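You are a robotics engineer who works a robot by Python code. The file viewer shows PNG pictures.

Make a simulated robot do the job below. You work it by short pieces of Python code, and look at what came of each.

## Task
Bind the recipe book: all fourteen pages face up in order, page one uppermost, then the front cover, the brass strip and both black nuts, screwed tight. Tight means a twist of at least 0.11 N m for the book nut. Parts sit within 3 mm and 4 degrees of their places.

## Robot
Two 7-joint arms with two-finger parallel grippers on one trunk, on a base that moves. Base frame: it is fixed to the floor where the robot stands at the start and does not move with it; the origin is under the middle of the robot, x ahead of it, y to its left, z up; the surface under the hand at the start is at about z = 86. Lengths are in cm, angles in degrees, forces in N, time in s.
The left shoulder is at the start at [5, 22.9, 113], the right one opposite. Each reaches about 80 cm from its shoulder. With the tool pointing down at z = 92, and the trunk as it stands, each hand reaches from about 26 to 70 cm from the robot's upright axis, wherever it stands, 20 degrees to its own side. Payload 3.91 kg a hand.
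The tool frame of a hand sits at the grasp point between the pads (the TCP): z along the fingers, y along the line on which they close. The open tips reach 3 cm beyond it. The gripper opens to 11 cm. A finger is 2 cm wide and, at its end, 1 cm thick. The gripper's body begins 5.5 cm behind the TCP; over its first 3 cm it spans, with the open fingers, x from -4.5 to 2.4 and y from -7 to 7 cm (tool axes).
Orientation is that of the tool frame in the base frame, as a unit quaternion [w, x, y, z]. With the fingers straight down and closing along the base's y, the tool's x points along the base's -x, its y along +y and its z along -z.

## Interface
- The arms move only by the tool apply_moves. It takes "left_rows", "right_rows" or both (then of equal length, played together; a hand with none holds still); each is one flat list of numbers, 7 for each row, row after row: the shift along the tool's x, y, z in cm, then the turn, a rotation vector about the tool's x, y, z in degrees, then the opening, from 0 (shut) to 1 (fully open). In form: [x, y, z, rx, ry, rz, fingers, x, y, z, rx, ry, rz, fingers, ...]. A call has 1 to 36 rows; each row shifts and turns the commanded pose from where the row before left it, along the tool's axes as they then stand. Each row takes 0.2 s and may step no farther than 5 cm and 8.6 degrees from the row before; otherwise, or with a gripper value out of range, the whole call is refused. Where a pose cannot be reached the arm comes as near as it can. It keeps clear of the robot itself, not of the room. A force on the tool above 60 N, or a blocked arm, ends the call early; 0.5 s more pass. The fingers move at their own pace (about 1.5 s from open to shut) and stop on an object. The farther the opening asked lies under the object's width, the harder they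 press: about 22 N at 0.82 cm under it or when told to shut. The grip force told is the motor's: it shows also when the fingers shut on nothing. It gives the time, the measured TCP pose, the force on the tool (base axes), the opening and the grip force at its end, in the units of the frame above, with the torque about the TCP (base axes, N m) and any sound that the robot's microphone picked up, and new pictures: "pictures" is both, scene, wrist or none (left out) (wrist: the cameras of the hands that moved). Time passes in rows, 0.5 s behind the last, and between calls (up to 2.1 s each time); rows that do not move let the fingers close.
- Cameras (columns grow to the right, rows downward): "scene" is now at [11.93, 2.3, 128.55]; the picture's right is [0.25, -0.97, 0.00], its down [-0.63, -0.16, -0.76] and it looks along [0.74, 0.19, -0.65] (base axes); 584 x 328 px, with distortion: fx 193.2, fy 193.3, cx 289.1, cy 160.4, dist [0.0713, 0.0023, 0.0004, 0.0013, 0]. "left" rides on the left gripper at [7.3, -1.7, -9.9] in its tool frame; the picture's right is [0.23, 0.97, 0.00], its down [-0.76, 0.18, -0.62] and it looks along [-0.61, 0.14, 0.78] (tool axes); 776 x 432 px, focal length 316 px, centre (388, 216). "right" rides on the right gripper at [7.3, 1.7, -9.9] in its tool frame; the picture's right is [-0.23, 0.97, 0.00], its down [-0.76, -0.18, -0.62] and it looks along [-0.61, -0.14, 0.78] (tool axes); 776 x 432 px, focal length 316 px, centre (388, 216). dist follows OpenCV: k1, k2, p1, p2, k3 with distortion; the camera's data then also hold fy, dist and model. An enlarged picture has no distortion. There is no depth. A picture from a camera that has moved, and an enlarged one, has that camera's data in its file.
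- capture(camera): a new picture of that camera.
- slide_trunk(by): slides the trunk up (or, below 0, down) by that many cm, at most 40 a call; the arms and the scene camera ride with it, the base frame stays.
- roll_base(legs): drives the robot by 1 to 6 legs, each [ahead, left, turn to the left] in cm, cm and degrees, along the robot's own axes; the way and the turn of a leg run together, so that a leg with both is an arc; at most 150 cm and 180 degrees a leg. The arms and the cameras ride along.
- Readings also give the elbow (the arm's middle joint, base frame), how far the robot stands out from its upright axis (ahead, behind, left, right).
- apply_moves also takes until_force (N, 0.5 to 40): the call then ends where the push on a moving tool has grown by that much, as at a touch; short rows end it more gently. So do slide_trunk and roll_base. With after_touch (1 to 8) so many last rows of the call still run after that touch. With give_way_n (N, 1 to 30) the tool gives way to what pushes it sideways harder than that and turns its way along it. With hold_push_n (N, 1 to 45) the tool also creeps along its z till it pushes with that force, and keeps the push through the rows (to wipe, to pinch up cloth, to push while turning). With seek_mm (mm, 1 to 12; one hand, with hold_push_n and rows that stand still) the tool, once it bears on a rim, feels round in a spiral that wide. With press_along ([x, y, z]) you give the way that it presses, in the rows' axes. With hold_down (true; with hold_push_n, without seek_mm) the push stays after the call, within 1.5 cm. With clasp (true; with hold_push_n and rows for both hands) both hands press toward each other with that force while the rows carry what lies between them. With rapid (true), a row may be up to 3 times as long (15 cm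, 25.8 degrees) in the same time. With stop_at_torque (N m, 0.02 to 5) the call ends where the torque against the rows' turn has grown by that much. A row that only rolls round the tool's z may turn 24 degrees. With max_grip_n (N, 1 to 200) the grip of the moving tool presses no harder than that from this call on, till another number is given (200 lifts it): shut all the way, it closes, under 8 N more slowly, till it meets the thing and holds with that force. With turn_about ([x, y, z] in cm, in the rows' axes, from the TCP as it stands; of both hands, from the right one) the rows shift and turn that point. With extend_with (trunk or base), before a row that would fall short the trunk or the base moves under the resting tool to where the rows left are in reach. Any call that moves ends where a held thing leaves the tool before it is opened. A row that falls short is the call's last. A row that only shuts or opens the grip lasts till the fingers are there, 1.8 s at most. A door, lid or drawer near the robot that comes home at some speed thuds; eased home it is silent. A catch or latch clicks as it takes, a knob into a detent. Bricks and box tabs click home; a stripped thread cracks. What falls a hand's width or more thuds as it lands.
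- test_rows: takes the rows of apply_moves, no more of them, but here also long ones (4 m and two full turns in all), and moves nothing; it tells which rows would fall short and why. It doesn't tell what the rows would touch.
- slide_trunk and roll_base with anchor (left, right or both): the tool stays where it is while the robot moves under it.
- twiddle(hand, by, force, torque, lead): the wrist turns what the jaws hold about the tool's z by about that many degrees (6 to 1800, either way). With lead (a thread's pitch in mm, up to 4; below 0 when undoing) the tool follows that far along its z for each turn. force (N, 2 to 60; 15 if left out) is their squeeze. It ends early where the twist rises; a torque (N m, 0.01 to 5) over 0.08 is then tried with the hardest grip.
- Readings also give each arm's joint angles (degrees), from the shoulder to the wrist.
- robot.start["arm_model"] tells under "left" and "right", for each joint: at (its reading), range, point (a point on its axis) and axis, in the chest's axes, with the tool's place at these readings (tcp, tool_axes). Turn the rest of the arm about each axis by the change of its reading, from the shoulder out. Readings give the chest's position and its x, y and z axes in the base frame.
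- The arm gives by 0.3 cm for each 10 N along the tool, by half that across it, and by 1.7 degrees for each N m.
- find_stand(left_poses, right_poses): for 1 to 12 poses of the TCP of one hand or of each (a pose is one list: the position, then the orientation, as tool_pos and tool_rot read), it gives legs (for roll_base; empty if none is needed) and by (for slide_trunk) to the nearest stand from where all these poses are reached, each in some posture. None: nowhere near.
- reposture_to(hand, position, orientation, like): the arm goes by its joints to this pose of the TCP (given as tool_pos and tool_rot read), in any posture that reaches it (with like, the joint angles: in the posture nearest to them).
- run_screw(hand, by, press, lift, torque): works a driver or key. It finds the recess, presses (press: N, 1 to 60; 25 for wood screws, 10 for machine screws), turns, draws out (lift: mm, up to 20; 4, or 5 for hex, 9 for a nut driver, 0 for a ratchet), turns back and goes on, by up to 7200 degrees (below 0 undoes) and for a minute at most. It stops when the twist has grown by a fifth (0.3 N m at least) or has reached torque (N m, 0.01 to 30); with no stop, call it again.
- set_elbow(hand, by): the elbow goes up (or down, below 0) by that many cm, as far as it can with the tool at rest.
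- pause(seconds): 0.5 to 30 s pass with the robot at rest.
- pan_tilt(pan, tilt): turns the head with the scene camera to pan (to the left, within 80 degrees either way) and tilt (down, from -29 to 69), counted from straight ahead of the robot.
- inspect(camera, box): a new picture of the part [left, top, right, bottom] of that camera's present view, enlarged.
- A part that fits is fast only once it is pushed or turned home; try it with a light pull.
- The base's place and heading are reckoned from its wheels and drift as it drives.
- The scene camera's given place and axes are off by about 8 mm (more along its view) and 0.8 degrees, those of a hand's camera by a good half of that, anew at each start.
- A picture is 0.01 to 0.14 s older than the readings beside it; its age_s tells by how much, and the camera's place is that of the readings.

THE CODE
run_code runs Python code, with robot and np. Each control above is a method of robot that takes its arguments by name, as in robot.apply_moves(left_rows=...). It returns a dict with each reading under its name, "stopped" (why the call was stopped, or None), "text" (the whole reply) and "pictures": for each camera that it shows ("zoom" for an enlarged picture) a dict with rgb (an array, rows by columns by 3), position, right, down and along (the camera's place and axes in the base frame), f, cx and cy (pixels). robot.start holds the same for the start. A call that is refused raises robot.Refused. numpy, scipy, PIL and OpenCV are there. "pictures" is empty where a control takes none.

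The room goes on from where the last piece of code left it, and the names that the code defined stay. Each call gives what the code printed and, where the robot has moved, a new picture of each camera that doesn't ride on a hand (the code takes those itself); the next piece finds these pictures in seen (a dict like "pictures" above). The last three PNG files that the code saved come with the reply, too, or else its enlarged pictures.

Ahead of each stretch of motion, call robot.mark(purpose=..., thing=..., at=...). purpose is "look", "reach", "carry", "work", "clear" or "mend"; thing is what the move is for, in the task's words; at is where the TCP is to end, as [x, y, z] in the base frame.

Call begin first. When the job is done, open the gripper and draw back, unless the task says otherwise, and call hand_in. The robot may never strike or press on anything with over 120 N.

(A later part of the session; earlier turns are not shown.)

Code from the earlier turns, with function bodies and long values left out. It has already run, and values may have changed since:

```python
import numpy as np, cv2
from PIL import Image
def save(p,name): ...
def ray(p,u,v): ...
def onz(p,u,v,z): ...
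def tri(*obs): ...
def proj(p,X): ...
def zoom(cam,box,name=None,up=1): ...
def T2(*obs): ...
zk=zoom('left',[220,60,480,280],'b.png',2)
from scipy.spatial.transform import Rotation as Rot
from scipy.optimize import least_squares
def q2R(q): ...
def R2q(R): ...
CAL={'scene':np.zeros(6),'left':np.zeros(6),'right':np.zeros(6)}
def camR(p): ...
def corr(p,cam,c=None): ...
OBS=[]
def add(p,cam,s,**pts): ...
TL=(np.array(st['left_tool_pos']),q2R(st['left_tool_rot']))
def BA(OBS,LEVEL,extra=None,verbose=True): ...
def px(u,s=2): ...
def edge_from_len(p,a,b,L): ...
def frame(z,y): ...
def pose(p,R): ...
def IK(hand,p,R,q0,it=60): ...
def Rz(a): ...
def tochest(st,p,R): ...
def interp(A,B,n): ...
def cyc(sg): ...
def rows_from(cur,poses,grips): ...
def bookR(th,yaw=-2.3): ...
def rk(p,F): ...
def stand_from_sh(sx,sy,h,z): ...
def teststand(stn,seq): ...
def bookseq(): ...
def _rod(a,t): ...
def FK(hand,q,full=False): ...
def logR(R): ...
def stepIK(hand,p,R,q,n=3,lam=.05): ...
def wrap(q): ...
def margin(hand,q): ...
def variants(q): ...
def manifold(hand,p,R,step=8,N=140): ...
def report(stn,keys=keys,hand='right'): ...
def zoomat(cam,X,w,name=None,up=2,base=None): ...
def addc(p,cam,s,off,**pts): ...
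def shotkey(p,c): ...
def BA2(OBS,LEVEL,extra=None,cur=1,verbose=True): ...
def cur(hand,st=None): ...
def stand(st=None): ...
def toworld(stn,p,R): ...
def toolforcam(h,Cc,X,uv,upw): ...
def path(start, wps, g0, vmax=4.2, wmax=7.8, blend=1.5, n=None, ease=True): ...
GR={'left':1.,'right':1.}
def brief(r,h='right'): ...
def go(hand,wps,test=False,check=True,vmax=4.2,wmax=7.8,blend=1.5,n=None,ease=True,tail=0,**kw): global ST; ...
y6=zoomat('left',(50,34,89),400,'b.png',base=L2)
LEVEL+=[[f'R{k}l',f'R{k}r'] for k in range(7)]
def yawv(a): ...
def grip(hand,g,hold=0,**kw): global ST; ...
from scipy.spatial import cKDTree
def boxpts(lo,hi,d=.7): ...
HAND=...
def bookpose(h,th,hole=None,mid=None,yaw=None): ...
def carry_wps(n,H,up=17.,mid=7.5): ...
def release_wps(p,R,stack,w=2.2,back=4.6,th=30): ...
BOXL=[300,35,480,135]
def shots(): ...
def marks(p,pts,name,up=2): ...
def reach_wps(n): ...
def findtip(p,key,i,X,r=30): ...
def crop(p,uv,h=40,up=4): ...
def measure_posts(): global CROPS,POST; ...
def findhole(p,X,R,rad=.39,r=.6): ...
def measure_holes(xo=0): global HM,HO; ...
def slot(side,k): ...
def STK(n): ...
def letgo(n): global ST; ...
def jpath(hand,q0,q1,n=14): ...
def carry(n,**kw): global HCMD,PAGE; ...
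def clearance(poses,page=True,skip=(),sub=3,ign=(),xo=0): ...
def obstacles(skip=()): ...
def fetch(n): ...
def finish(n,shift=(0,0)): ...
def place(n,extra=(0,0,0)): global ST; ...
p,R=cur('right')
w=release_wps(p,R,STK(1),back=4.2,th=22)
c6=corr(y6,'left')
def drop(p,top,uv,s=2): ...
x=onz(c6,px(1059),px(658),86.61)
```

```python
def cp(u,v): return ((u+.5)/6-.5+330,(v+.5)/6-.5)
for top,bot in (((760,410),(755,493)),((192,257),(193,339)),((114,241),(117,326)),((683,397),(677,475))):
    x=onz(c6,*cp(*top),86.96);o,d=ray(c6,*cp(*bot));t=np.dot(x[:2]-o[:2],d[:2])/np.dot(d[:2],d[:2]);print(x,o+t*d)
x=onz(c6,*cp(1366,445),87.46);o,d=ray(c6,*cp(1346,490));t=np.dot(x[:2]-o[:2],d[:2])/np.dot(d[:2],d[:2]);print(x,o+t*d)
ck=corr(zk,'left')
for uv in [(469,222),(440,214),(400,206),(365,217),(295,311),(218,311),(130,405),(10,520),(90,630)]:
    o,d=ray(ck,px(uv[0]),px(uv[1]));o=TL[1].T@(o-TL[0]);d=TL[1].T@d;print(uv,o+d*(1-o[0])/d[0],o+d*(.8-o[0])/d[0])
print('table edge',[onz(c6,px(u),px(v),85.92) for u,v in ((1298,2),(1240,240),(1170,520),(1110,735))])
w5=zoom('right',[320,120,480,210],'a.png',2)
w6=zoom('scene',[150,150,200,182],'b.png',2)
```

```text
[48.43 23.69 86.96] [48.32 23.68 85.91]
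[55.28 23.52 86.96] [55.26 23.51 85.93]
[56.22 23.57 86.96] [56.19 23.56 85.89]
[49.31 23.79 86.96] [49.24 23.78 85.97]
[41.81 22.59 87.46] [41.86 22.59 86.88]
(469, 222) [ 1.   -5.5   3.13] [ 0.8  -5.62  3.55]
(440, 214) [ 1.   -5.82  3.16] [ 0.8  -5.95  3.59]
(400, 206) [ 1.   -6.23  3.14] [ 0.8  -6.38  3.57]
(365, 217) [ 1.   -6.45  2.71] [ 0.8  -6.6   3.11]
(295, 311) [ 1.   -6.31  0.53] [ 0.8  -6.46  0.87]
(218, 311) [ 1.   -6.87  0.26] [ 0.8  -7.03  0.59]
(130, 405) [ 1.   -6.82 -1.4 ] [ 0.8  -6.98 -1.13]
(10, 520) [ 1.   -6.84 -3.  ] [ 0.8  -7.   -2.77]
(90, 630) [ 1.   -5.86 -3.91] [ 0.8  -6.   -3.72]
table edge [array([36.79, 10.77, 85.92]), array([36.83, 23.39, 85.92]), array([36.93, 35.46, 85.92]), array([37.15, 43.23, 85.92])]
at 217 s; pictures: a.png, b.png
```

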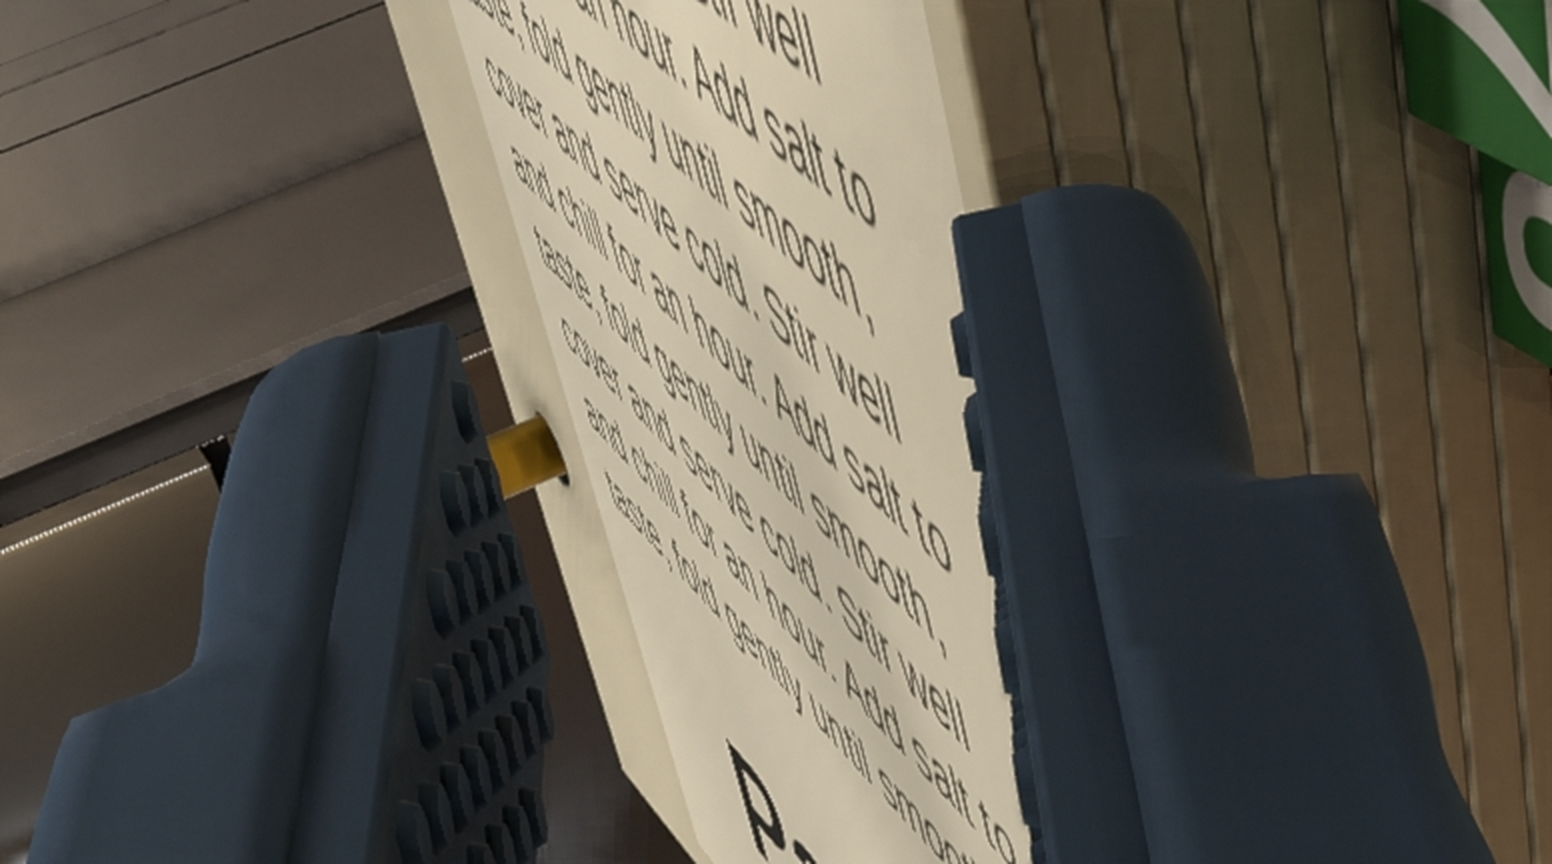

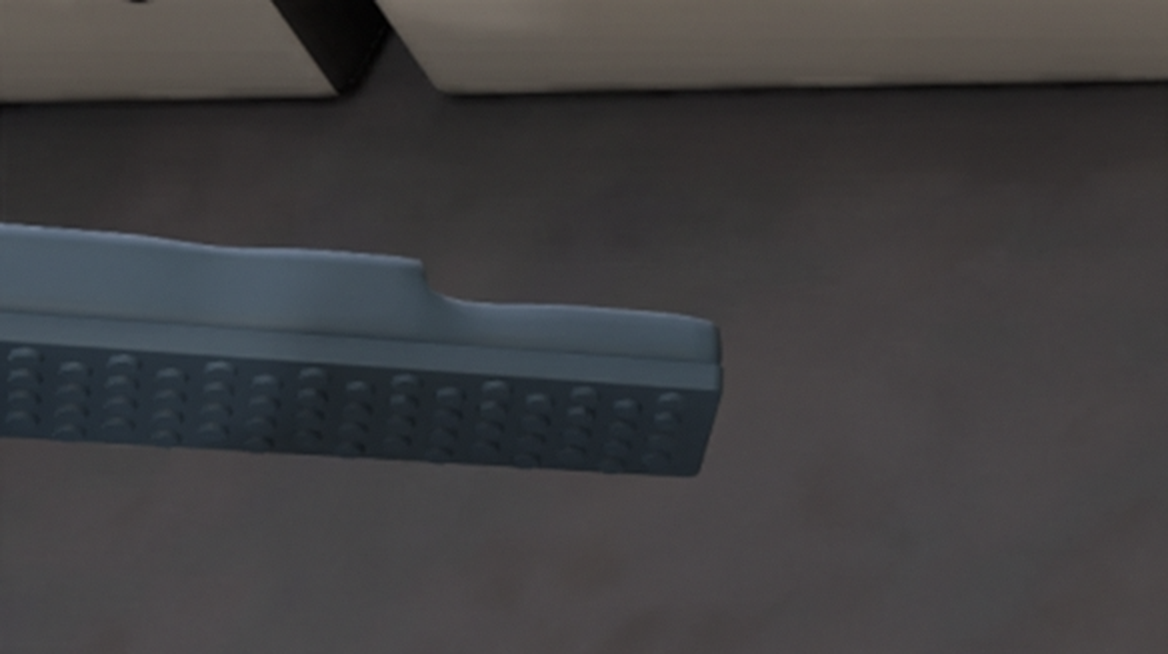

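```python
def covR(al,sg,yaw=-1.6):
    a=np.radians(al);return Rz(yaw)@frame((np.cos(a),0,-np.sin(a)),(sg*np.sin(a),0,sg*np.cos(a)))
def tiltR(az,tilt,flip=1):
    # tool leaning 'tilt' from straight down toward azimuth az, camera on the upper/near side if flip=1
    t=np.radians(tilt);return Rz(az)@frame((np.sin(t),0,-np.cos(t)),(0,flip,0))
def emu(stn,seq):
    out=[]
    for p,R in seq: out.append(toworld(stand(),*tochest(stn,p,R)))
    return out
for stn in [(-2,12,10,126),(-3,14,0,126),(-5,18,15,126),(-3,14,10,120)]:
    print('---',stn,'left rides to',toworld(stn,*tochest(stand(),*cur('left')))[0],'right',toworld(stn,*tochest(stand(),*cur('right')))[0])
    for sg in (1,-1):
        seq=[((35,16.4,98),covR(15,sg)),((36.5,16.4,90.3),covR(8,sg)),((41.2,16.3,89.5),covR(8,sg)),((41,16.3,97),covR(3,sg)),((38.5,35.3,97),covR(3,sg)),((38.5,35.3,93.7),covR(3,sg)),((35,35.3,94),covR(3,sg))]
        print(sg,robot.test_rows(left_rows=rows_from(cur('left'),emu(stn,seq),.2))['text'][:170])
    for az,fl in ((30,1),(30,-1),(70,1)):
        seq=[((55,12,100),tiltR(az,35,fl)),((60,15,89),tiltR(az,35,fl)),((54,14,108),tiltR(95,30,1))]
        print('R',az,fl,robot.test_rows(right_rows=rows_from(cur('right'),emu(stn,seq),.2))['text'][:170])
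```

```text
--- (-2, 12, 10, 126) left rides to [ 40.59  16.01 105.57] right [ 27.   -12.64  95.41]
1 left hand would fall short: row 2, 3 (row 2: the arm would meet the robot's body; short by 1.2 cm and 1.0 degrees; another posture of the arm reaches the last pose; with 
-1 left hand would fall short: row 2, 3 (row 2: the arm would meet the robot's body; short by 1.1 cm and 1.0 degrees; another posture of the arm reaches the last pose; with 
R 30 1 right hand would fall short: row 1, 2, 3 (row 1: joint 3, 5 at its end (1 is at the shoulder); short by 18.1 cm and 52.0 degrees; another posture of the arm reaches the l
R 30 -1 right hand would fall short: row 1, 2, 3 (row 1: joint 2, 7 at its end (1 is at the shoulder); short by 15.4 cm and 34.0 degrees; another posture of the arm reaches the l
R 70 1 right hand would fall short: row 1, 2, 3 (row 1: joint 2, 5 at its end (1 is at the shoulder); short by 9.5 cm and 21.0 degrees; another posture of the arm reaches the la
--- (-3, 14, 0, 126) left rides to [ 39.64  10.55 105.57] right [ 21.29 -15.3   95.41]
1 left hand would fall short: row 2, 3, 7 (row 2: the arm would meet the robot's body; short by 1.7 cm and 2.0 degrees; another posture of the arm reaches the last pose; wi
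-1 left hand would fall short: row 2, 3, 7 (row 2: the arm would meet the robot's body; short by 1.6 cm and 1.0 degrees; another posture of the arm reaches the last pose; wi
R 30 1 right hand would fall short: row 1, 2, 3 (row 1: joint 3, 5 at its end (1 is at the shoulder); short by 22.3 cm and 52.0 degrees; another posture of the arm reaches the l
R 30 -1 right hand would fall short: row 1, 2, 3 (row 1: joint 2, 7 at its end (1 is at the shoulder); short by 19.9 cm and 40.0 degrees; another posture of the arm reaches the l
R 70 1 right hand would fall short: row 1, 2, 3 (row 1: joint 1, 2, 5 at its end (1 is at the shoulder); short by 16.6 cm and 30.0 degrees; another posture of the arm reaches th
--- (-5, 18, 15, 126) left rides to [ 37.08  25.71 105.57] right [26.04 -4.02 95.41]
1 left hand would fall short: row 2, 3, 4 (row 2: the arm would meet the robot's body; short by 1.5 cm and 1.0 degrees; another posture of the arm reaches the last pose; wi
-1 left hand would fall short: row 2, 3, 4 (row 2: the arm would meet the robot's body; short by 1.9 cm and 2.0 degrees; another posture of the arm reaches the last pose; wi
R 30 1 right hand would fall short: row 1, 2, 3 (row 1: joint 2, 5 at its end (1 is at the shoulder); short by 10.1 cm and 34.0 degrees; another posture of the arm reaches the l
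R 30 -1 every row is in reach
R 70 1 right hand would fall short: row 2, 3 (row 2: joint 1, 2, 5 at its end (1 is at the shoulder); short by 12.0 cm and 0.0 degrees; another posture of the arm reaches the la
--- (-3, 14, 10, 120) left rides to [39.59 18.01 99.57] right [ 26.   -10.64  89.41]
1 every row is in reach
-1 every row is in reach
R 30 1 right hand would fall short: row 1, 2, 3 (row 1: joint 2, 5 at its end (1 is at the shoulder); short by 15.9 cm and 45.0 degrees; another posture of the arm reaches the l
R 30 -1 every row is in reach
R 70 1 right hand would fall short: row 1, 2, 3 (row 1: joint 2, 5 at its end (1 is at the shoulder); short by 8.7 cm and 19.0 degrees; another posture of the arm reaches the la
at 217 s; pictures: scene
```

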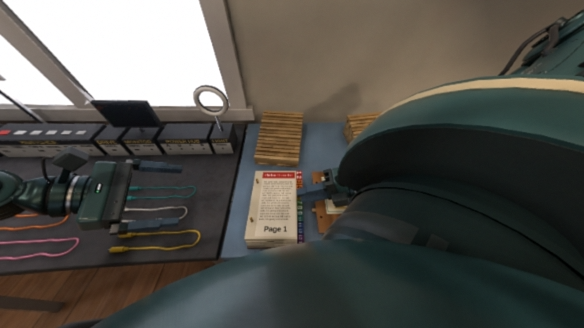

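```python
def sideR(az,pitch): return bookR(pitch,az-90)
for stn in [(-3,14,10,120),(-3,15,15,120),(-4,16,20,120)]:
    print('---',stn)
    for sg in (1,-1):
        seq=[((35,16.4,96),covR(15,sg)),((36.8,16.4,90.3),covR(8,sg)),((41.2,16.3,89.5),covR(8,sg)),((41,16.3,97),covR(3,sg)),((38.5,35.3,97),covR(3,sg)),((38.5,35.3,93.7),covR(3,sg)),((35,35.3,94),covR(3,sg))]
        print(sg,robot.test_rows(left_rows=rows_from(cur('left'),emu(stn,seq),.2))['text'][:170])
    for az,pt in ((55,50),(40,50),(30,55),(40,40)):
        seq=[((42,0,99),sideR(az+5,40)),((57,12.5,95),sideR(az,pt)),((60,14.5,89.5),sideR(az,pt)),((56,11,104),sideR(75,45))]
        print('R',az,pt,robot.test_rows(right_rows=rows_from(cur('right'),emu(stn,seq),.2))['text'][:170])
report((-3,14,10,120),{'press':((60,14.5,89.5),sideR(40,50)),'obs':((56,11,104),sideR(75,45))})
for sg in (1,-1): report((-3,14,10,120),{'pre':((36.8,16.4,90.3),covR(8,sg)),'pinch':((41.2,16.3,89.5),covR(8,sg)),'place':((38.5,35.3,93.7),covR(3,sg))},'left')
```

```text
--- (-3, 14, 10, 120)
1 every row is in reach
-1 every row is in reach
R 55 50 every row is in reach
R 40 50 every row is in reach
R 30 55 every row is in reach
R 40 40 every row is in reach
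--- (-3, 15, 15, 120)
1 every row is in reach
-1 every row is in reach
R 55 50 every row is in reach
R 40 50 every row is in reach
R 30 55 every row is in reach
R 40 40 every row is in reach
--- (-4, 16, 20, 120)
1 every row is in reach
-1 every row is in reach
R 55 50 right hand would fall short: row 3 (row 3: joint 1, 2 at its end (1 is at the shoulder); short by 2.9 cm and 0.0 degrees; another posture of the arm reaches the last pose
R 40 50 every row is in reach
R 30 55 every row is in reach
R 40 40 every row is in reach
stand [ -3  14  10 120]
   press 54 [ 72.  31. -91.  79.  57. -40. -60.] [ 34. -17. 111.]
   obs 64 [ 81.  45. -82.  87. -74.  51.  59.] [ 32. -24. 117.]
stand [ -3  14  10 120]
   pre 38 [ 24.  15. -83. 107. -55. -74.  -7.] [ 9. 46. 92.]
   pinch 36 [ 35.  13. -88. 100. -47. -75.  -0.] [14. 46. 95.]
   place 66 [ 10.  44. -55. 122. -55. -49.  -1.] [-0. 58. 97.]
stand [ -3  14  10 120]
   pre 38 [ 24.  15. -83. 107. 126.  74.  -7.] [ 9. 46. 92.]
   pinch 36 [ 27.  13. -80. 100. 128.  69.  -5.] [11. 45. 93.]
   place 39 [ 10.  43. -55. 122. 125.  48.  -1.] [-1. 58. 97.]
at 217 s; pictures: scene
```

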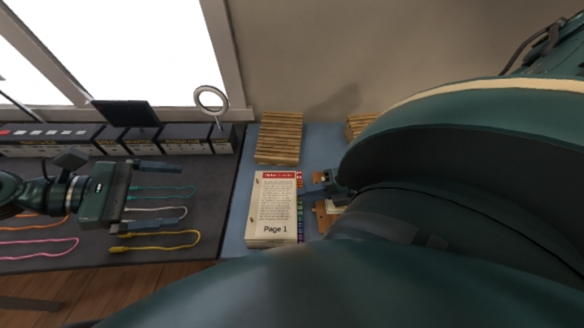

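```python
def leg_to(x,y,h):
    s=stand();d=Rz(s[2]).T@[x-s[0],y-s[1],0];th=np.radians(h-s[2])
    V=np.array([[np.sin(th),-(1-np.cos(th))],[1-np.cos(th),np.sin(th)]])/th if abs(th)>1e-6 else np.eye(2)
    a,l=np.linalg.solve(V,d[:2]);return [float(a),float(l),float(h-s[2])]
def sweep(leg,hand,n=8):
    s=stand();out=[];c=tochest(s,*cur(hand))
    for t in np.linspace(1e-3,1,n):
        th=np.radians(leg[2]*t);V=np.array([[np.sin(th),-(1-np.cos(th))],[1-np.cos(th),np.sin(th)]])/th
        d=Rz(s[2])@np.r_[V@np.array(leg[:2])*t,0];out.append(toworld((s[0]+d[0],s[1]+d[1],s[2]+leg[2]*t,s[3]),*c))
    return out
leg=leg_to(-3,14.5,12);print(leg)
for h in ('right','left'): print([a.round(1).tolist() for a,b in sweep(leg,h)])
print(clearance(sweep(leg,'right'),page=False,ign=('left',)),clearance(sweep(leg,'left'),page=False,ign=('left',)))
robot.mark(purpose='reach',thing='front cover',at=[41,16,89.5])
ST=robot.roll_base(legs=[leg]);brief(ST);print(stand())
ST=robot.slide_trunk(by=-6);brief(ST);brief(ST,'left')
ST=robot.pan_tilt(pan=-2,tilt=44)
S4=ST['pictures']['scene']
v1=zoomat('scene',(50,26,89),170,'a.png',base=S4)
v2=zoomat('scene',(48,-6,87),170,'b.png',base=S4)
L4=robot.capture(camera='left')['pictures']['left'];save(L4,'c.png')
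```

```text
[-19.683424280518626, -6.2162521225097604, -32.1]
[[49.1, 24.9, 95.5], [47.1, 19.3, 95.5], [44.7, 14.0, 95.5], [41.9, 8.8, 95.5], [38.7, 3.9, 95.5], [35.1, -0.8, 95.5], [31.1, -5.1, 95.5], [26.8, -9.1, 95.5]]
[[44.3, 56.2, 105.6], [44.8, 51.0, 105.6], [45.0, 45.7, 105.6], [44.7, 40.4, 105.6], [44.0, 35.1, 105.6], [42.9, 30.0, 105.6], [41.4, 24.9, 105.6], [39.4, 20.0, 105.6]]
{('hand', 'stack'): (2.8, 0.3)} {}
right t 219.5 pos [26.71, -9.49, 95.55] F [-0.5, 0.3, 0.2] T [0.01, -0.01, -0.01] w 2.26 ff 0.0 q [  42.  101. -112.  128.   55.   34. -100.] cz 126.11 stopped None
(-3.5, 15.0, 11.1, 126.11)
right t 220.8 pos [26.61, -9.44, 89.64] F [-0.3, 0.2, -0.3] T [-0.02, 0.04, -0.05] w 2.26 ff 0.2 q [  43.  101. -114.  128.   54.   34. -100.] cz 120.08 stopped None
left t 220.8 pos [39.66, 19.62, 99.72] F [0.1, 0.5, -1.1] T [0.01, -0.01, 0.03] w 10.99 ff 0.3 q [ 60.  24. -66.  84. 118. -71.  97.] cz 120.08 stopped None
at 222 s; pictures: scene, a.png, b.png, c.png
```

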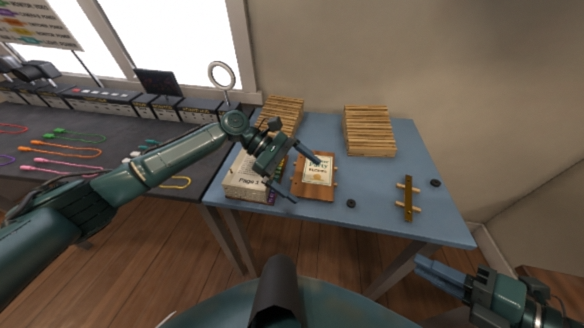

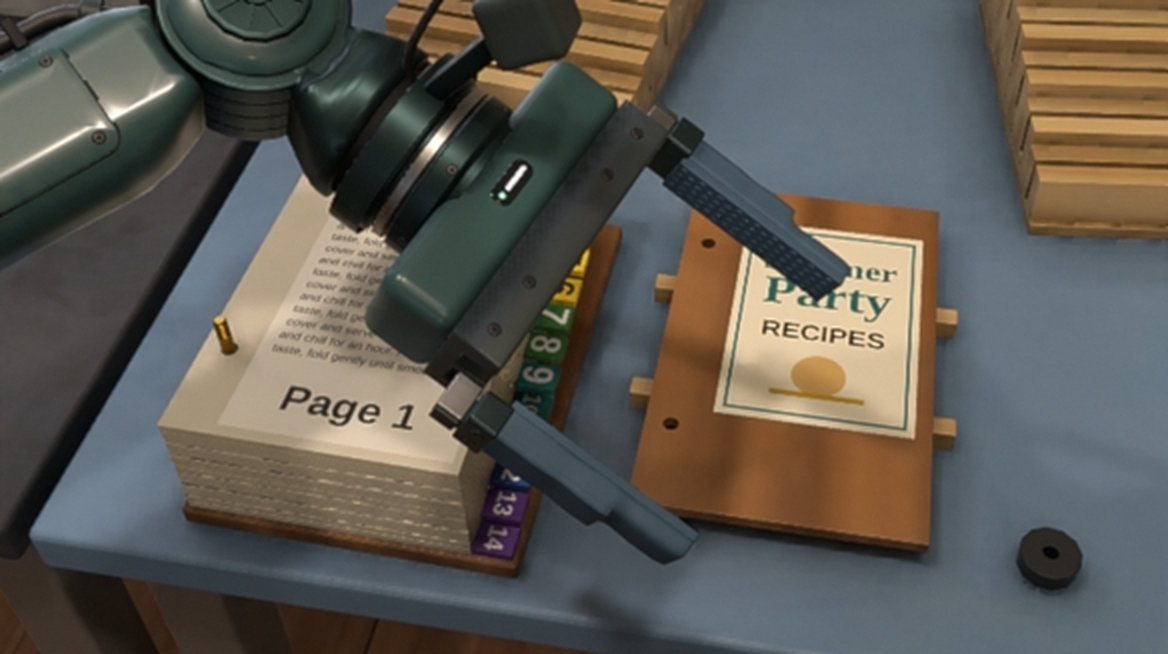

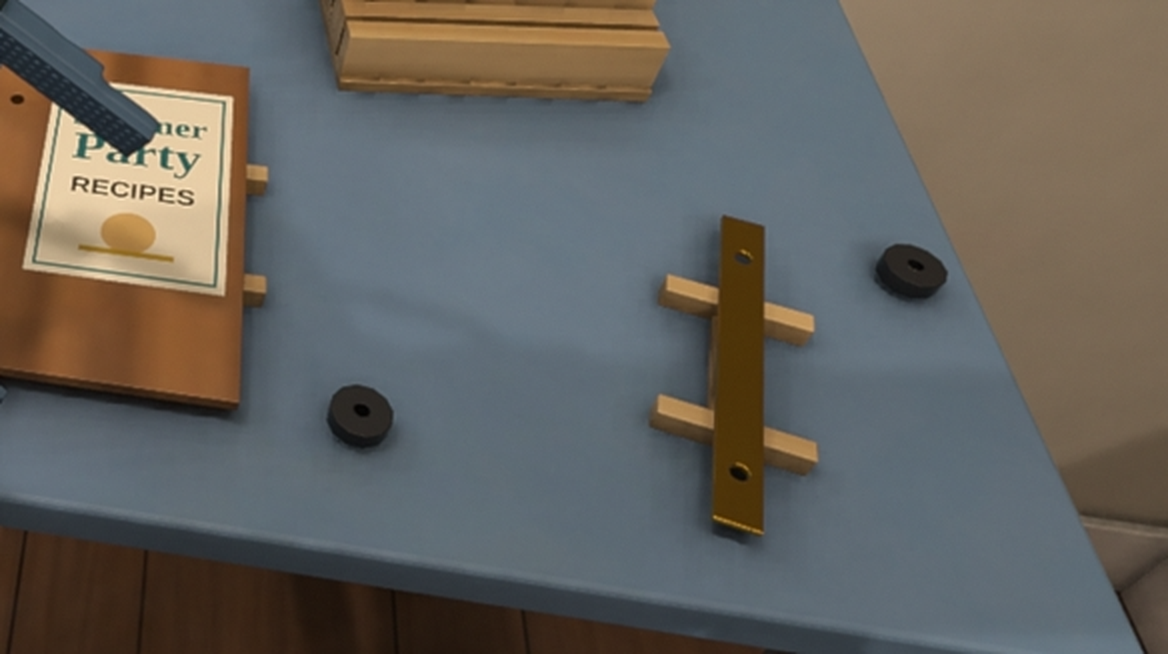

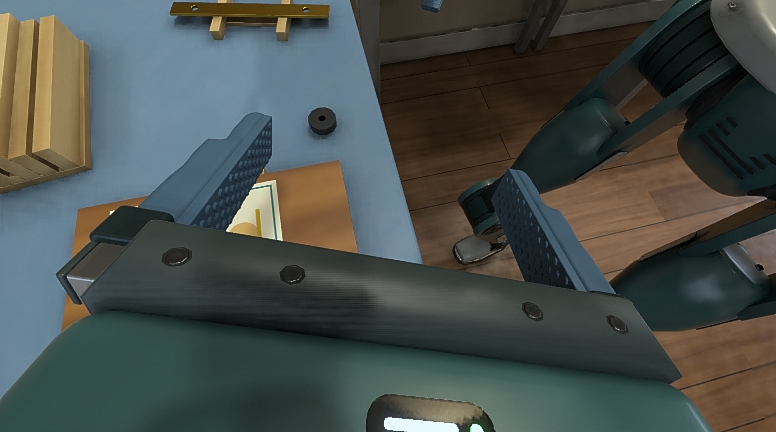

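```python
v3=zoom('left',[150,0,430,180],'a.png',2)
n0=len(OBS)
add(v1,'scene',2,fhn=(670,423),fhf=(708,243),lab_nl=(713,411),lab_nr=(915,438),lab_fr=(923,240),ffr=(939,211),fnr=(930,543),n1=(1050,552))
add(v2,'scene',2,n1=(361,410),n2=(915,265),shn=(740,472),shf=(744,256),sfl=(722,215),sfr=(764,226),ffr=(249,67),lab_nr=(224,295),lab_fr=(233,97),fnr=(238,401))
add(L4,'left',1,n1=(321.5,117.5),fnr=(339,159.5),ffr=(77.5,208),lab_nr=(275.5,179.5),shn=(306.5,11),shf=(194,9))
for o in OBS[n0:]: o[0]['ses']=2
C,P,DR,NN=BA2(OBS,LEVEL,cur=2)
for n in ['fnl','fnr','ffl','ffr','fhn','fhf','n1','n2','shn','shf','sfl','sfr','pnt','pft']: print(n,P[n])
CALold=dict(CAL);CAL.update(C)
p,R=cur('left')
print([ (proj(corr(v1,'scene'),p+R@np.array(x))*2).round() for x in [(1,-5.5,3.1),(-1,-5.5,3.1),(1,5.5,3.1)]])
print('near post',onz(corr(v1,'scene'),px(220),px(320),P['pnt'][2]))
```

```text
{'scene': array([ 0.17,  0.3 ,  0.07, -0.4 , -0.64,  0.46]), 'left': array([-0.16,  0.33, -0.22, -0.43, -0.26, -0.2 ]), 'right': array([-0.32,  0.23,  0.22,  0.52, -0.35, -0.4 ])} 
drift {0: array([-0.38, -0.06,  0.2 ]), 1: array([-0.07, -0.2 , -0.03])} rms 0.5616169278390348
big right p5bl [ 2.58 -1.87]
big right n1 [-1.51  2.78]
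fnl [41.71 22.43 87.48]
fnr [41.43  9.71 87.5 ]
ffl [62.6  21.95 87.5 ]
ffr [62.29  9.2  87.51]
fhn [46.16 21.17 87.51]
fhf [58.13 20.86 87.5 ]
n1 [42.12  4.65 86.99]
n2 [ 53.76 -20.51  86.99]
shn [41.3  -9.85 87.17]
shf [ 52.89 -12.88  87.17]
sfl [ 55.47 -12.62  87.15]
sfr [ 55.04 -14.32  87.17]
pnt [43.7  39.97 94.02]
pft [55.68 39.53 94.02]
[array([841., 282.]), array([816., 299.]), array([700., 529.])]
near post [43.58 40.1  94.02]
at 222 s; pictures: a.png
```

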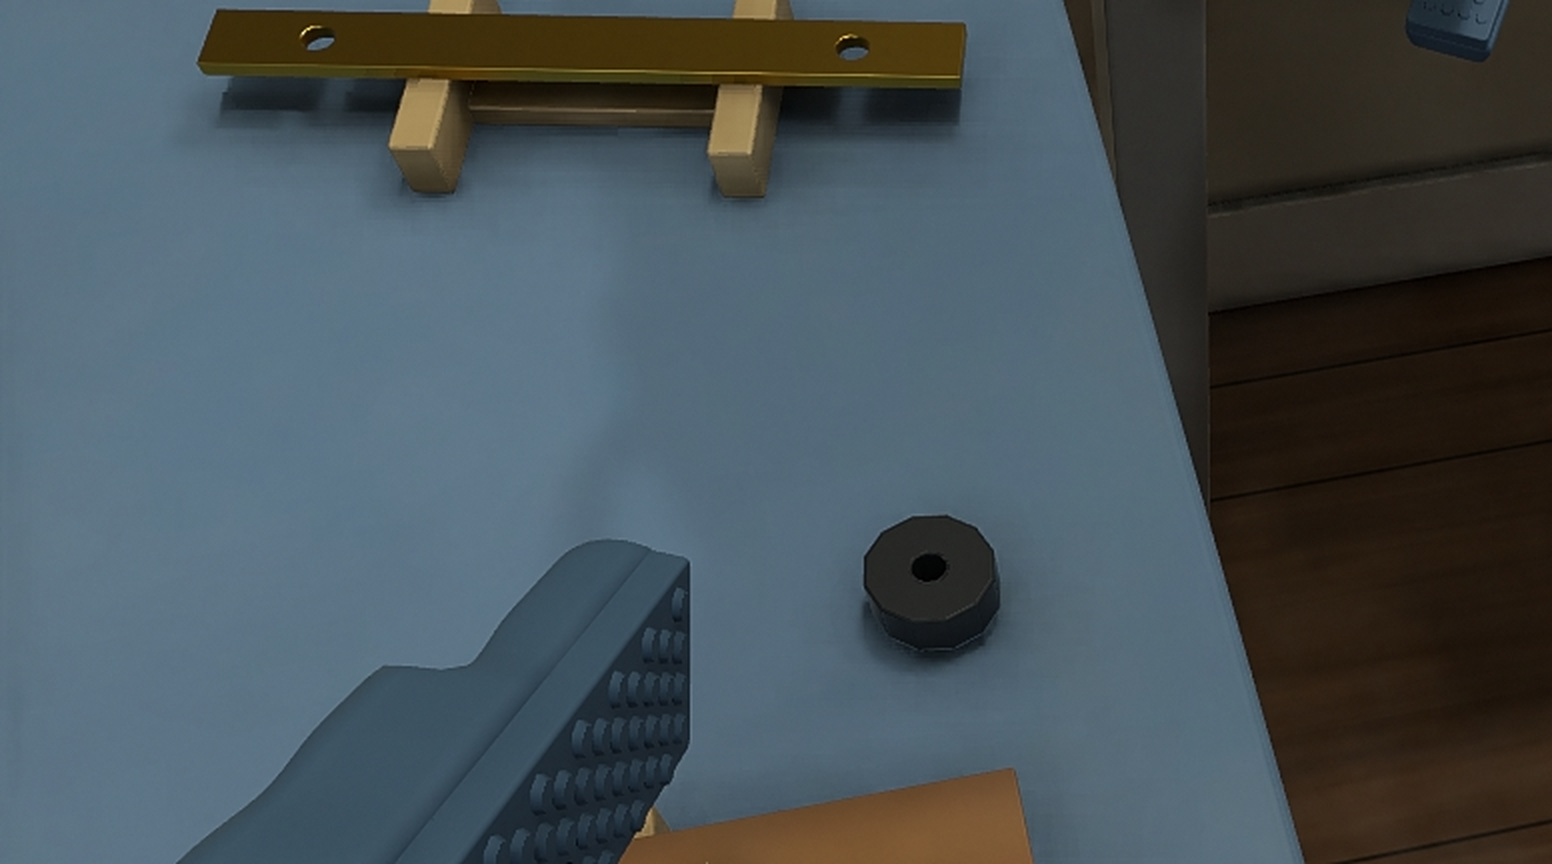

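```python
POST=np.array([[43.57,40.0,94.02],[55.54,39.45,94.02]])
def obstacles(skip=()):
    O={}
    for s in 'LR':
        O['rack'+s]=np.vstack([slot(s,k)[0]+boxpts((-8,-1.5,9.6),(8,1.5,13.4))@slot(s,k)[1].T for k in range(7)])
    O['posts']=np.vstack([p-np.outer(np.linspace(0,2,5),[0,0,1]) for p in POST])
    if 'cover' not in skip: O['cover']=boxpts((41.5,9.2,87),(62.6,22.4,87.6))
    O['stack']=boxpts((38.6,26.3,86.5),(60.2,41.4,92.4));O['table']=boxpts((36.6,-23,83),(66,48,86.05),1.)
    O['strip']=boxpts((38.5,-15,86),(55.5,-7.5,87.3));O['n1']=boxpts((40.8,3.3,86),(43.5,6,87.1))
    return O
def go2(wl,wr,test=False,vmax=4.2,wmax=7.8,blend=1.5,tail=0,**kw):
    global ST
    cl,cr=cur('left'),cur('right')
    n=max(len(path(cl,wl,GR['left'],vmax,wmax,blend)[0]),len(path(cr,wr,GR['right'],vmax,wmax,blend)[0]))
    pl,gl=path(cl,wl,GR['left'],vmax,wmax,blend,n);pr,gr=path(cr,wr,GR['right'],vmax,wmax,blend,n)
    a=rows_from(cl,pl+[pl[-1]]*tail,gl+[gl[-1]]*tail);b=rows_from(cr,pr+[pr[-1]]*tail,gr+[gr[-1]]*tail)
    t=robot.test_rows(left_rows=a,right_rows=b)['text']
    if test: print(n,t);return [cl]+pl,[cr]+pr
    if 'every row' not in t: raise RuntimeError(t)
    ST=robot.apply_moves(left_rows=a,right_rows=b,**kw);GR['left']=gl[-1];GR['right']=gr[-1];brief(ST,'left');brief(ST,'right')
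CY=-1.35;OPC=2.6/11
wl=[(np.array([34.5,16.2,97.5]),covR(12,-1,CY),OPC),(np.array([37.0,16.18,90.4]),covR(8,-1,CY),OPC)]
RP=sideR(40,50)
wr=[(np.array([33,-7,97.]),sideR(52,35),.1),(np.array([56,10.5,97]),RP,0.),(np.array([60.55,14.1,91.4]),RP,0.)]
a,b=go2(wl,wr,test=True);print(clearance(a,page=False),clearance(b,page=False))
print(min(np.min(cKDTree(x[0]+HAND@x[1].T).query(y[0]+HAND@y[1].T)[0]) for x,y in zip(a,b)))
```

```text
16 every row is in reach
{('hand', 'cover'): (1.8, 16.0), ('hand', 'table'): (1.6, 16.0)} {('hand', 'cover'): (0.2, 16.0), ('hand', 'table'): (1.5, 16.0)}
10.392229810666286
at 222 s; pictures: scene
```

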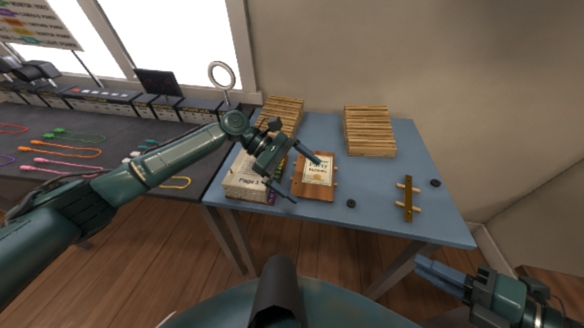

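```python
robot.mark(purpose='reach',thing='front cover',at=[41.2,16.1,89.5])
go2(wl,wr)
robot.mark(purpose='work',thing='front cover',at=[60.55,14.1,89.9])
go('right',[(np.array([60.55,14.1,89.9]),RP,0.)],vmax=.3,ease=False,until_force=4)
v4=zoomat('scene',(50,16,89),130,'a.png',base=S4)
L5=robot.capture(camera='left')['pictures']['left'];Image.fromarray(L5['rgb']).resize((1552,864),Image.LANCZOS).save('b.png')
R6=robot.capture(camera='right')['pictures']['right'];Image.fromarray(R6['rgb']).resize((1552,864),Image.LANCZOS).save('c.png')
```

```text
left t 226.1 pos [36.9, 15.86, 90.19] F [-0.5, 0.4, -0.2] T [-0.02, -0.03, -0.04] w 2.58 ff 0.0 q [ 14.  10. -73. 104. -60. -64. 166.] cz 120.06 stopped None
   > left joints allow a turn about the tool's z of: [360.0, 0.0]
   > right joints allow a turn about the tool's z of: [280.0, -150.0]
right t 226.1 pos [60.61, 14.28, 91.52] F [0.5, -0.4, -0.7] T [0.0, 0.01, -0.01] w 0.0 ff 17.2 q [  84.   33. -108.   81.   65.  -33.  -55.] cz 120.06 stopped None
   > left joints allow a turn about the tool's z of: [360.0, 0.0]
   > right joints allow a turn about the tool's z of: [280.0, -150.0]
right t 227.7 pos [60.48, 14.18, 89.74] F [0.9, -0.3, 1.0] T [0.0, -0.03, -0.05] w 0.0 ff 17.1 q [  82.   33. -108.   80.   64.  -32.  -54.] cz 120.05 stopped None
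   > right joints allow a turn about the tool's z of: [290.0, -150.0]
at 228 s; pictures: scene, a.png, b.png, c.png
```

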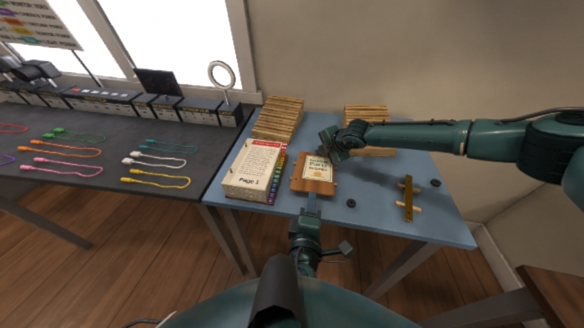

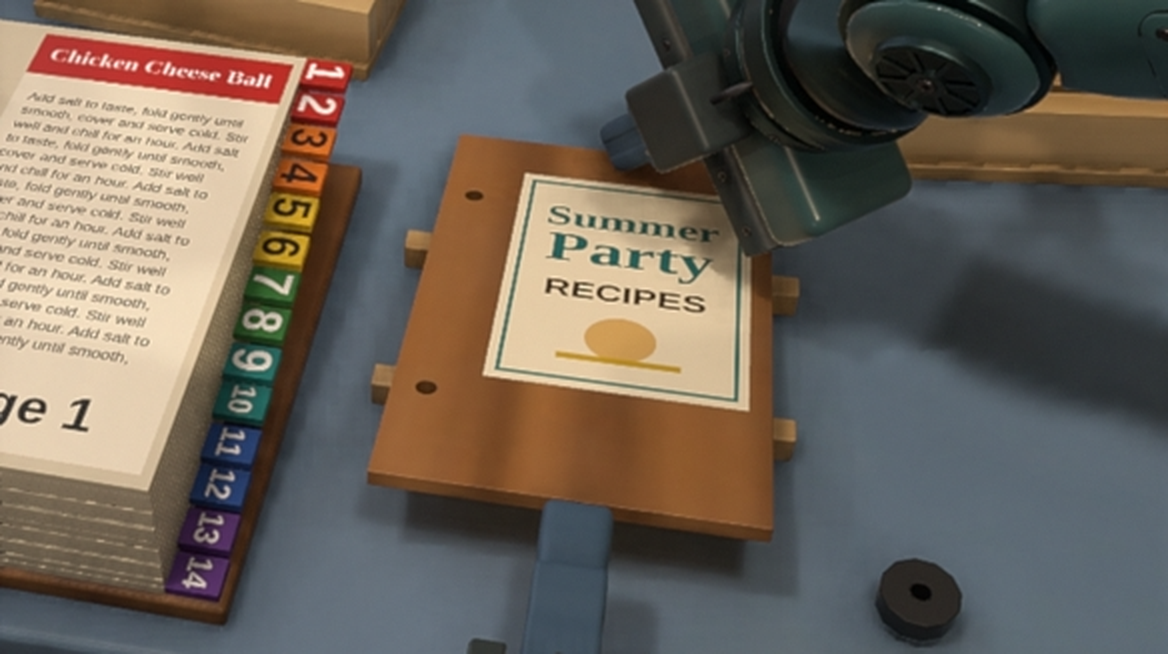

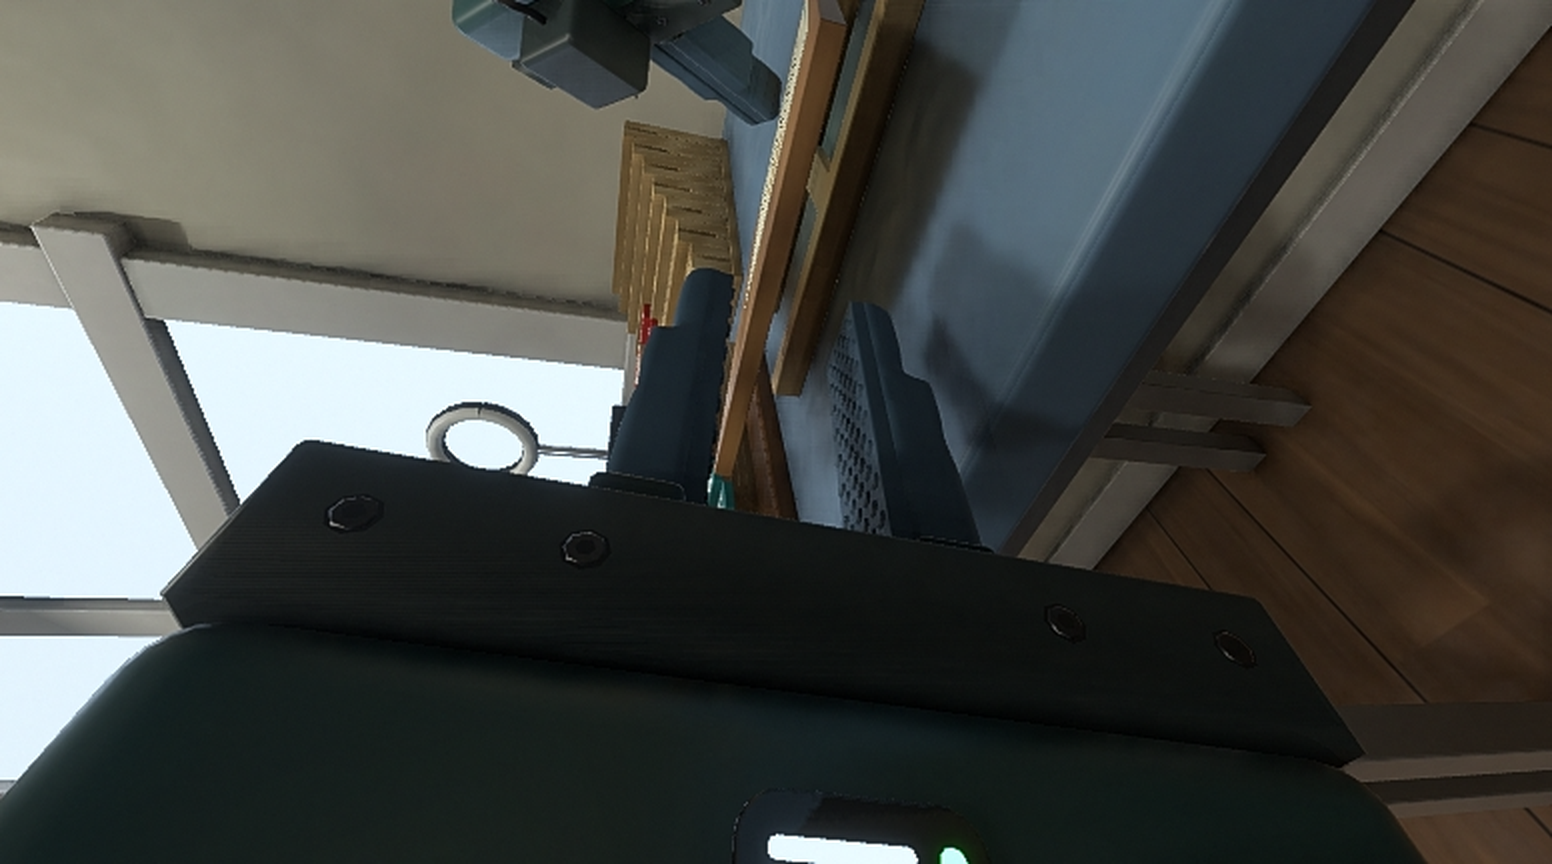

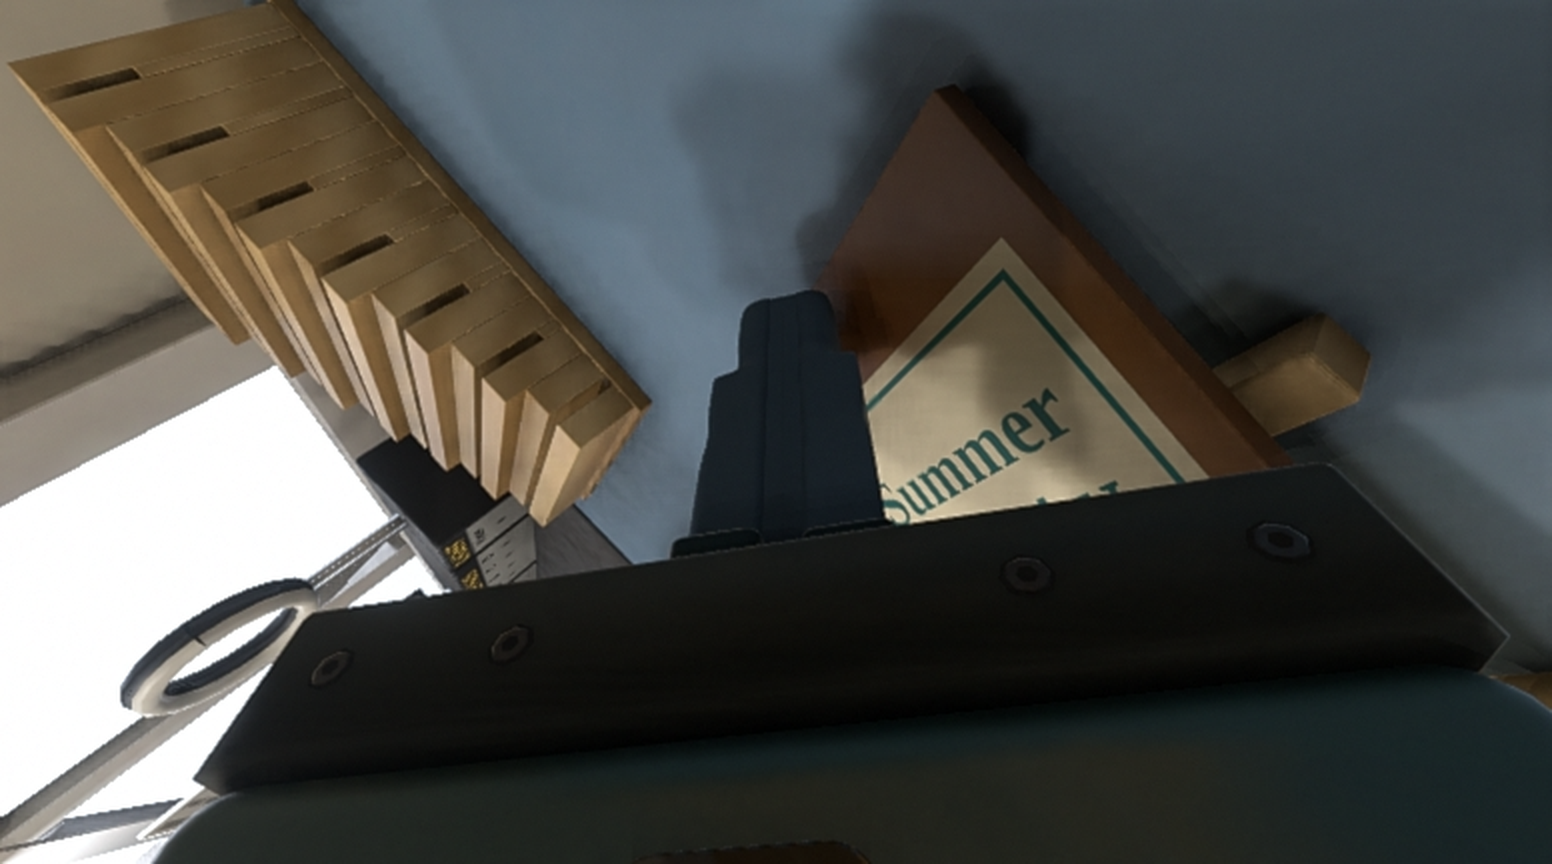

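```python
CN=['fnl','fnr','ffl','ffr','fhn','fhf','lab_nl','lab_nr','lab_fl','lab_fr']
c0=(P['fnl']+P['fnr'])/2;CM={n:Rz(CY).T@(P[n]-c0)*[1,1,0] for n in CN}   # cover frame: middle of near edge, top face
print(CM)
def fitpose(model,obs,p0,R0,prior=None):
    def f(x):
        R=Rot.from_rotvec(x[3:]).as_matrix()@R0;r=[]
        for p,n,u,v,s in obs: r+=list(proj(p,p0+x[:3]+R@model[n])-[px(u,s),px(v,s)])
        if prior: r+=list(prior(p0+x[:3],R))
        return np.array(r)
    s=least_squares(f,np.zeros(6),loss='soft_l1');print(' resid',f(s.x).round(1))
    return p0+s.x[:3],Rot.from_rotvec(s.x[3:]).as_matrix()@R0
a,b,c=corr(v4,'scene'),corr(L5,'left'),corr(R6,'right')
obs=[(a,'fnl',368,472,2),(a,'fnr',772,531,2),(a,'fhn',426,387,2),(a,'fhf',473,195,2),(a,'ffl',460,135,2),(a,'lab_nl',483,375,2),(a,'lab_nr',750,410,2),(a,'lab_fl',524,173,2),(b,'fnl',716,474,2),(b,'fnr',820,22,2),(c,'ffr',937,88,2),(c,'lab_fr',1003,238,2)]
pc_,Rc_=fitpose(CM,obs,c0,Rz(CY));print(pc_,Rot.from_matrix(Rc_).as_euler('ZYX',degrees=True))
p,R=cur('left')
for n,uv in (('fnl',(716,474)),('fnr',(820,22))):
    X=pc_+Rc_@CM[n];o,d=ray(b,px(uv[0]),px(uv[1]));X2=o+d*((X-o)@d);print(n,R.T@(X-p),R.T@(X2-p))
al=Rot.from_matrix(Rc_).as_euler('ZYX',degrees=True)[1]
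Rg=covR(al,-1,CY);pg=pc_+Rc_@[-.7,0,-.27]
seq=[(pg-Rg[:,2]*3,Rg),(pg,Rg),(pg+[0,0,7],covR(3,-1,CY)),((38.3,35.2,96),covR(3,-1,-2.6)),((38.3,35.2,93.8),covR(3,-1,-2.6)),((34.5,35.3,94.2),covR(3,-1,-2.6))]
print(pg,robot.test_rows(left_rows=rows_from((p,R),seq,.2))['text'])
```

```text
{'fnl': array([-0.01,  6.36, -0.  ]), 'fnr': array([ 0.01, -6.36,  0.  ]), 'ffl': array([20.89,  6.37,  0.  ]), 'ffr': array([20.88, -6.38,  0.  ]), 'fhn': array([4.47, 5.2 , 0.  ]), 'fhf': array([16.45,  5.18,  0.  ]), 'lab_nl': array([5.47, 3.4 , 0.  ]), 'lab_nr': array([ 5.49, -5.59,  0.  ]), 'lab_fl': array([18.48,  3.39,  0.  ]), 'lab_fr': array([18.46, -5.61,  0.  ])}
 resid [-0.2  0.5 -0.2 -5.7 -0.5  0.2 -0.  -0.8 -0.6 -1.4 -0.8 -0.4 -1.3 -4.  -0.3 -1.7  6.3  0.2  0.2 -4.3  0.5  0.7  3.1 -0.6]
[41.93 16.23 89.97] [-1.37  9.39 -2.  ]
fnl [-6.83 -0.22  4.99] [-6.89 -0.62  4.97]
fnr [ 5.88 -0.71  4.99] [ 5.74 -0.68  4.98]
[41.19 16.24 89.81] every row is in reach
at 228 s; pictures: scene
```

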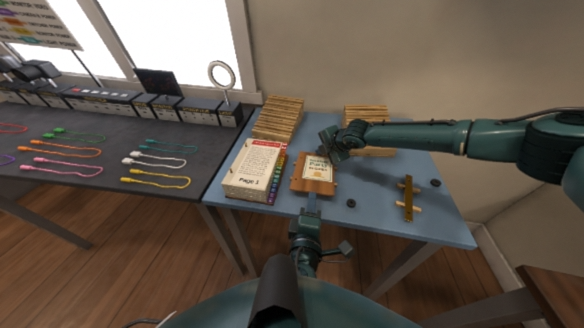

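```python
p,R=cur('left');pg=p+R@[-.5,-.33,4.3];Rg=covR(8.6,-1,CY)
print(pg,np.degrees(logR(R.T@Rg)))
robot.mark(purpose='reach',thing='front cover',at=list(map(float,pg)))
go('left',[(p+R@[-.3,-.3,1.2],Rg,OPC),(pg,Rg,OPC)],vmax=1.2,blend=1,until_force=5)
grip('left',0.);brief(ST,'right')
v4=zoomat('scene',(50,16,89),130,'a.png',base=S4)
v5=zoom('left',[280,0,520,260],'b.png',2)
```

```text
[41.22 16.27 89.93] [-0.45  0.1  -0.24]
left t 229.9 pos [41.33, 16.44, 90.14] F [1.3, -0.4, -0.1] T [-0.02, -0.06, -0.02] w 2.58 ff 0.0 q [ 13.   5. -64.  98. -60. -55. 163.] cz 120.1 stopped None
   > left joints allow a turn about the tool's z of: [360.0, -10.0]
left t 231.0 pos [41.49, 16.39, 89.99] F [0.3, 0.6, 0.1] T [0.05, 0.37, 0.06] w 0.57 ff 21.7 q [ 13.   5. -63.  98. -58. -56. 162.] cz 120.1 stopped None
   > left joints allow a turn about the tool's z of: [360.0, -10.0]
right t 231.0 pos [60.48, 14.17, 89.79] F [0.8, -0.4, 1.9] T [0.07, 0.0, 0.0] w 0.0 ff 17.4 q [  82.   33. -108.   80.   64.  -32.  -54.] cz 120.1 stopped None
   > left joints allow a turn about the tool's z of: [360.0, -10.0]
at 231 s; pictures: scene, a.png, b.png
```

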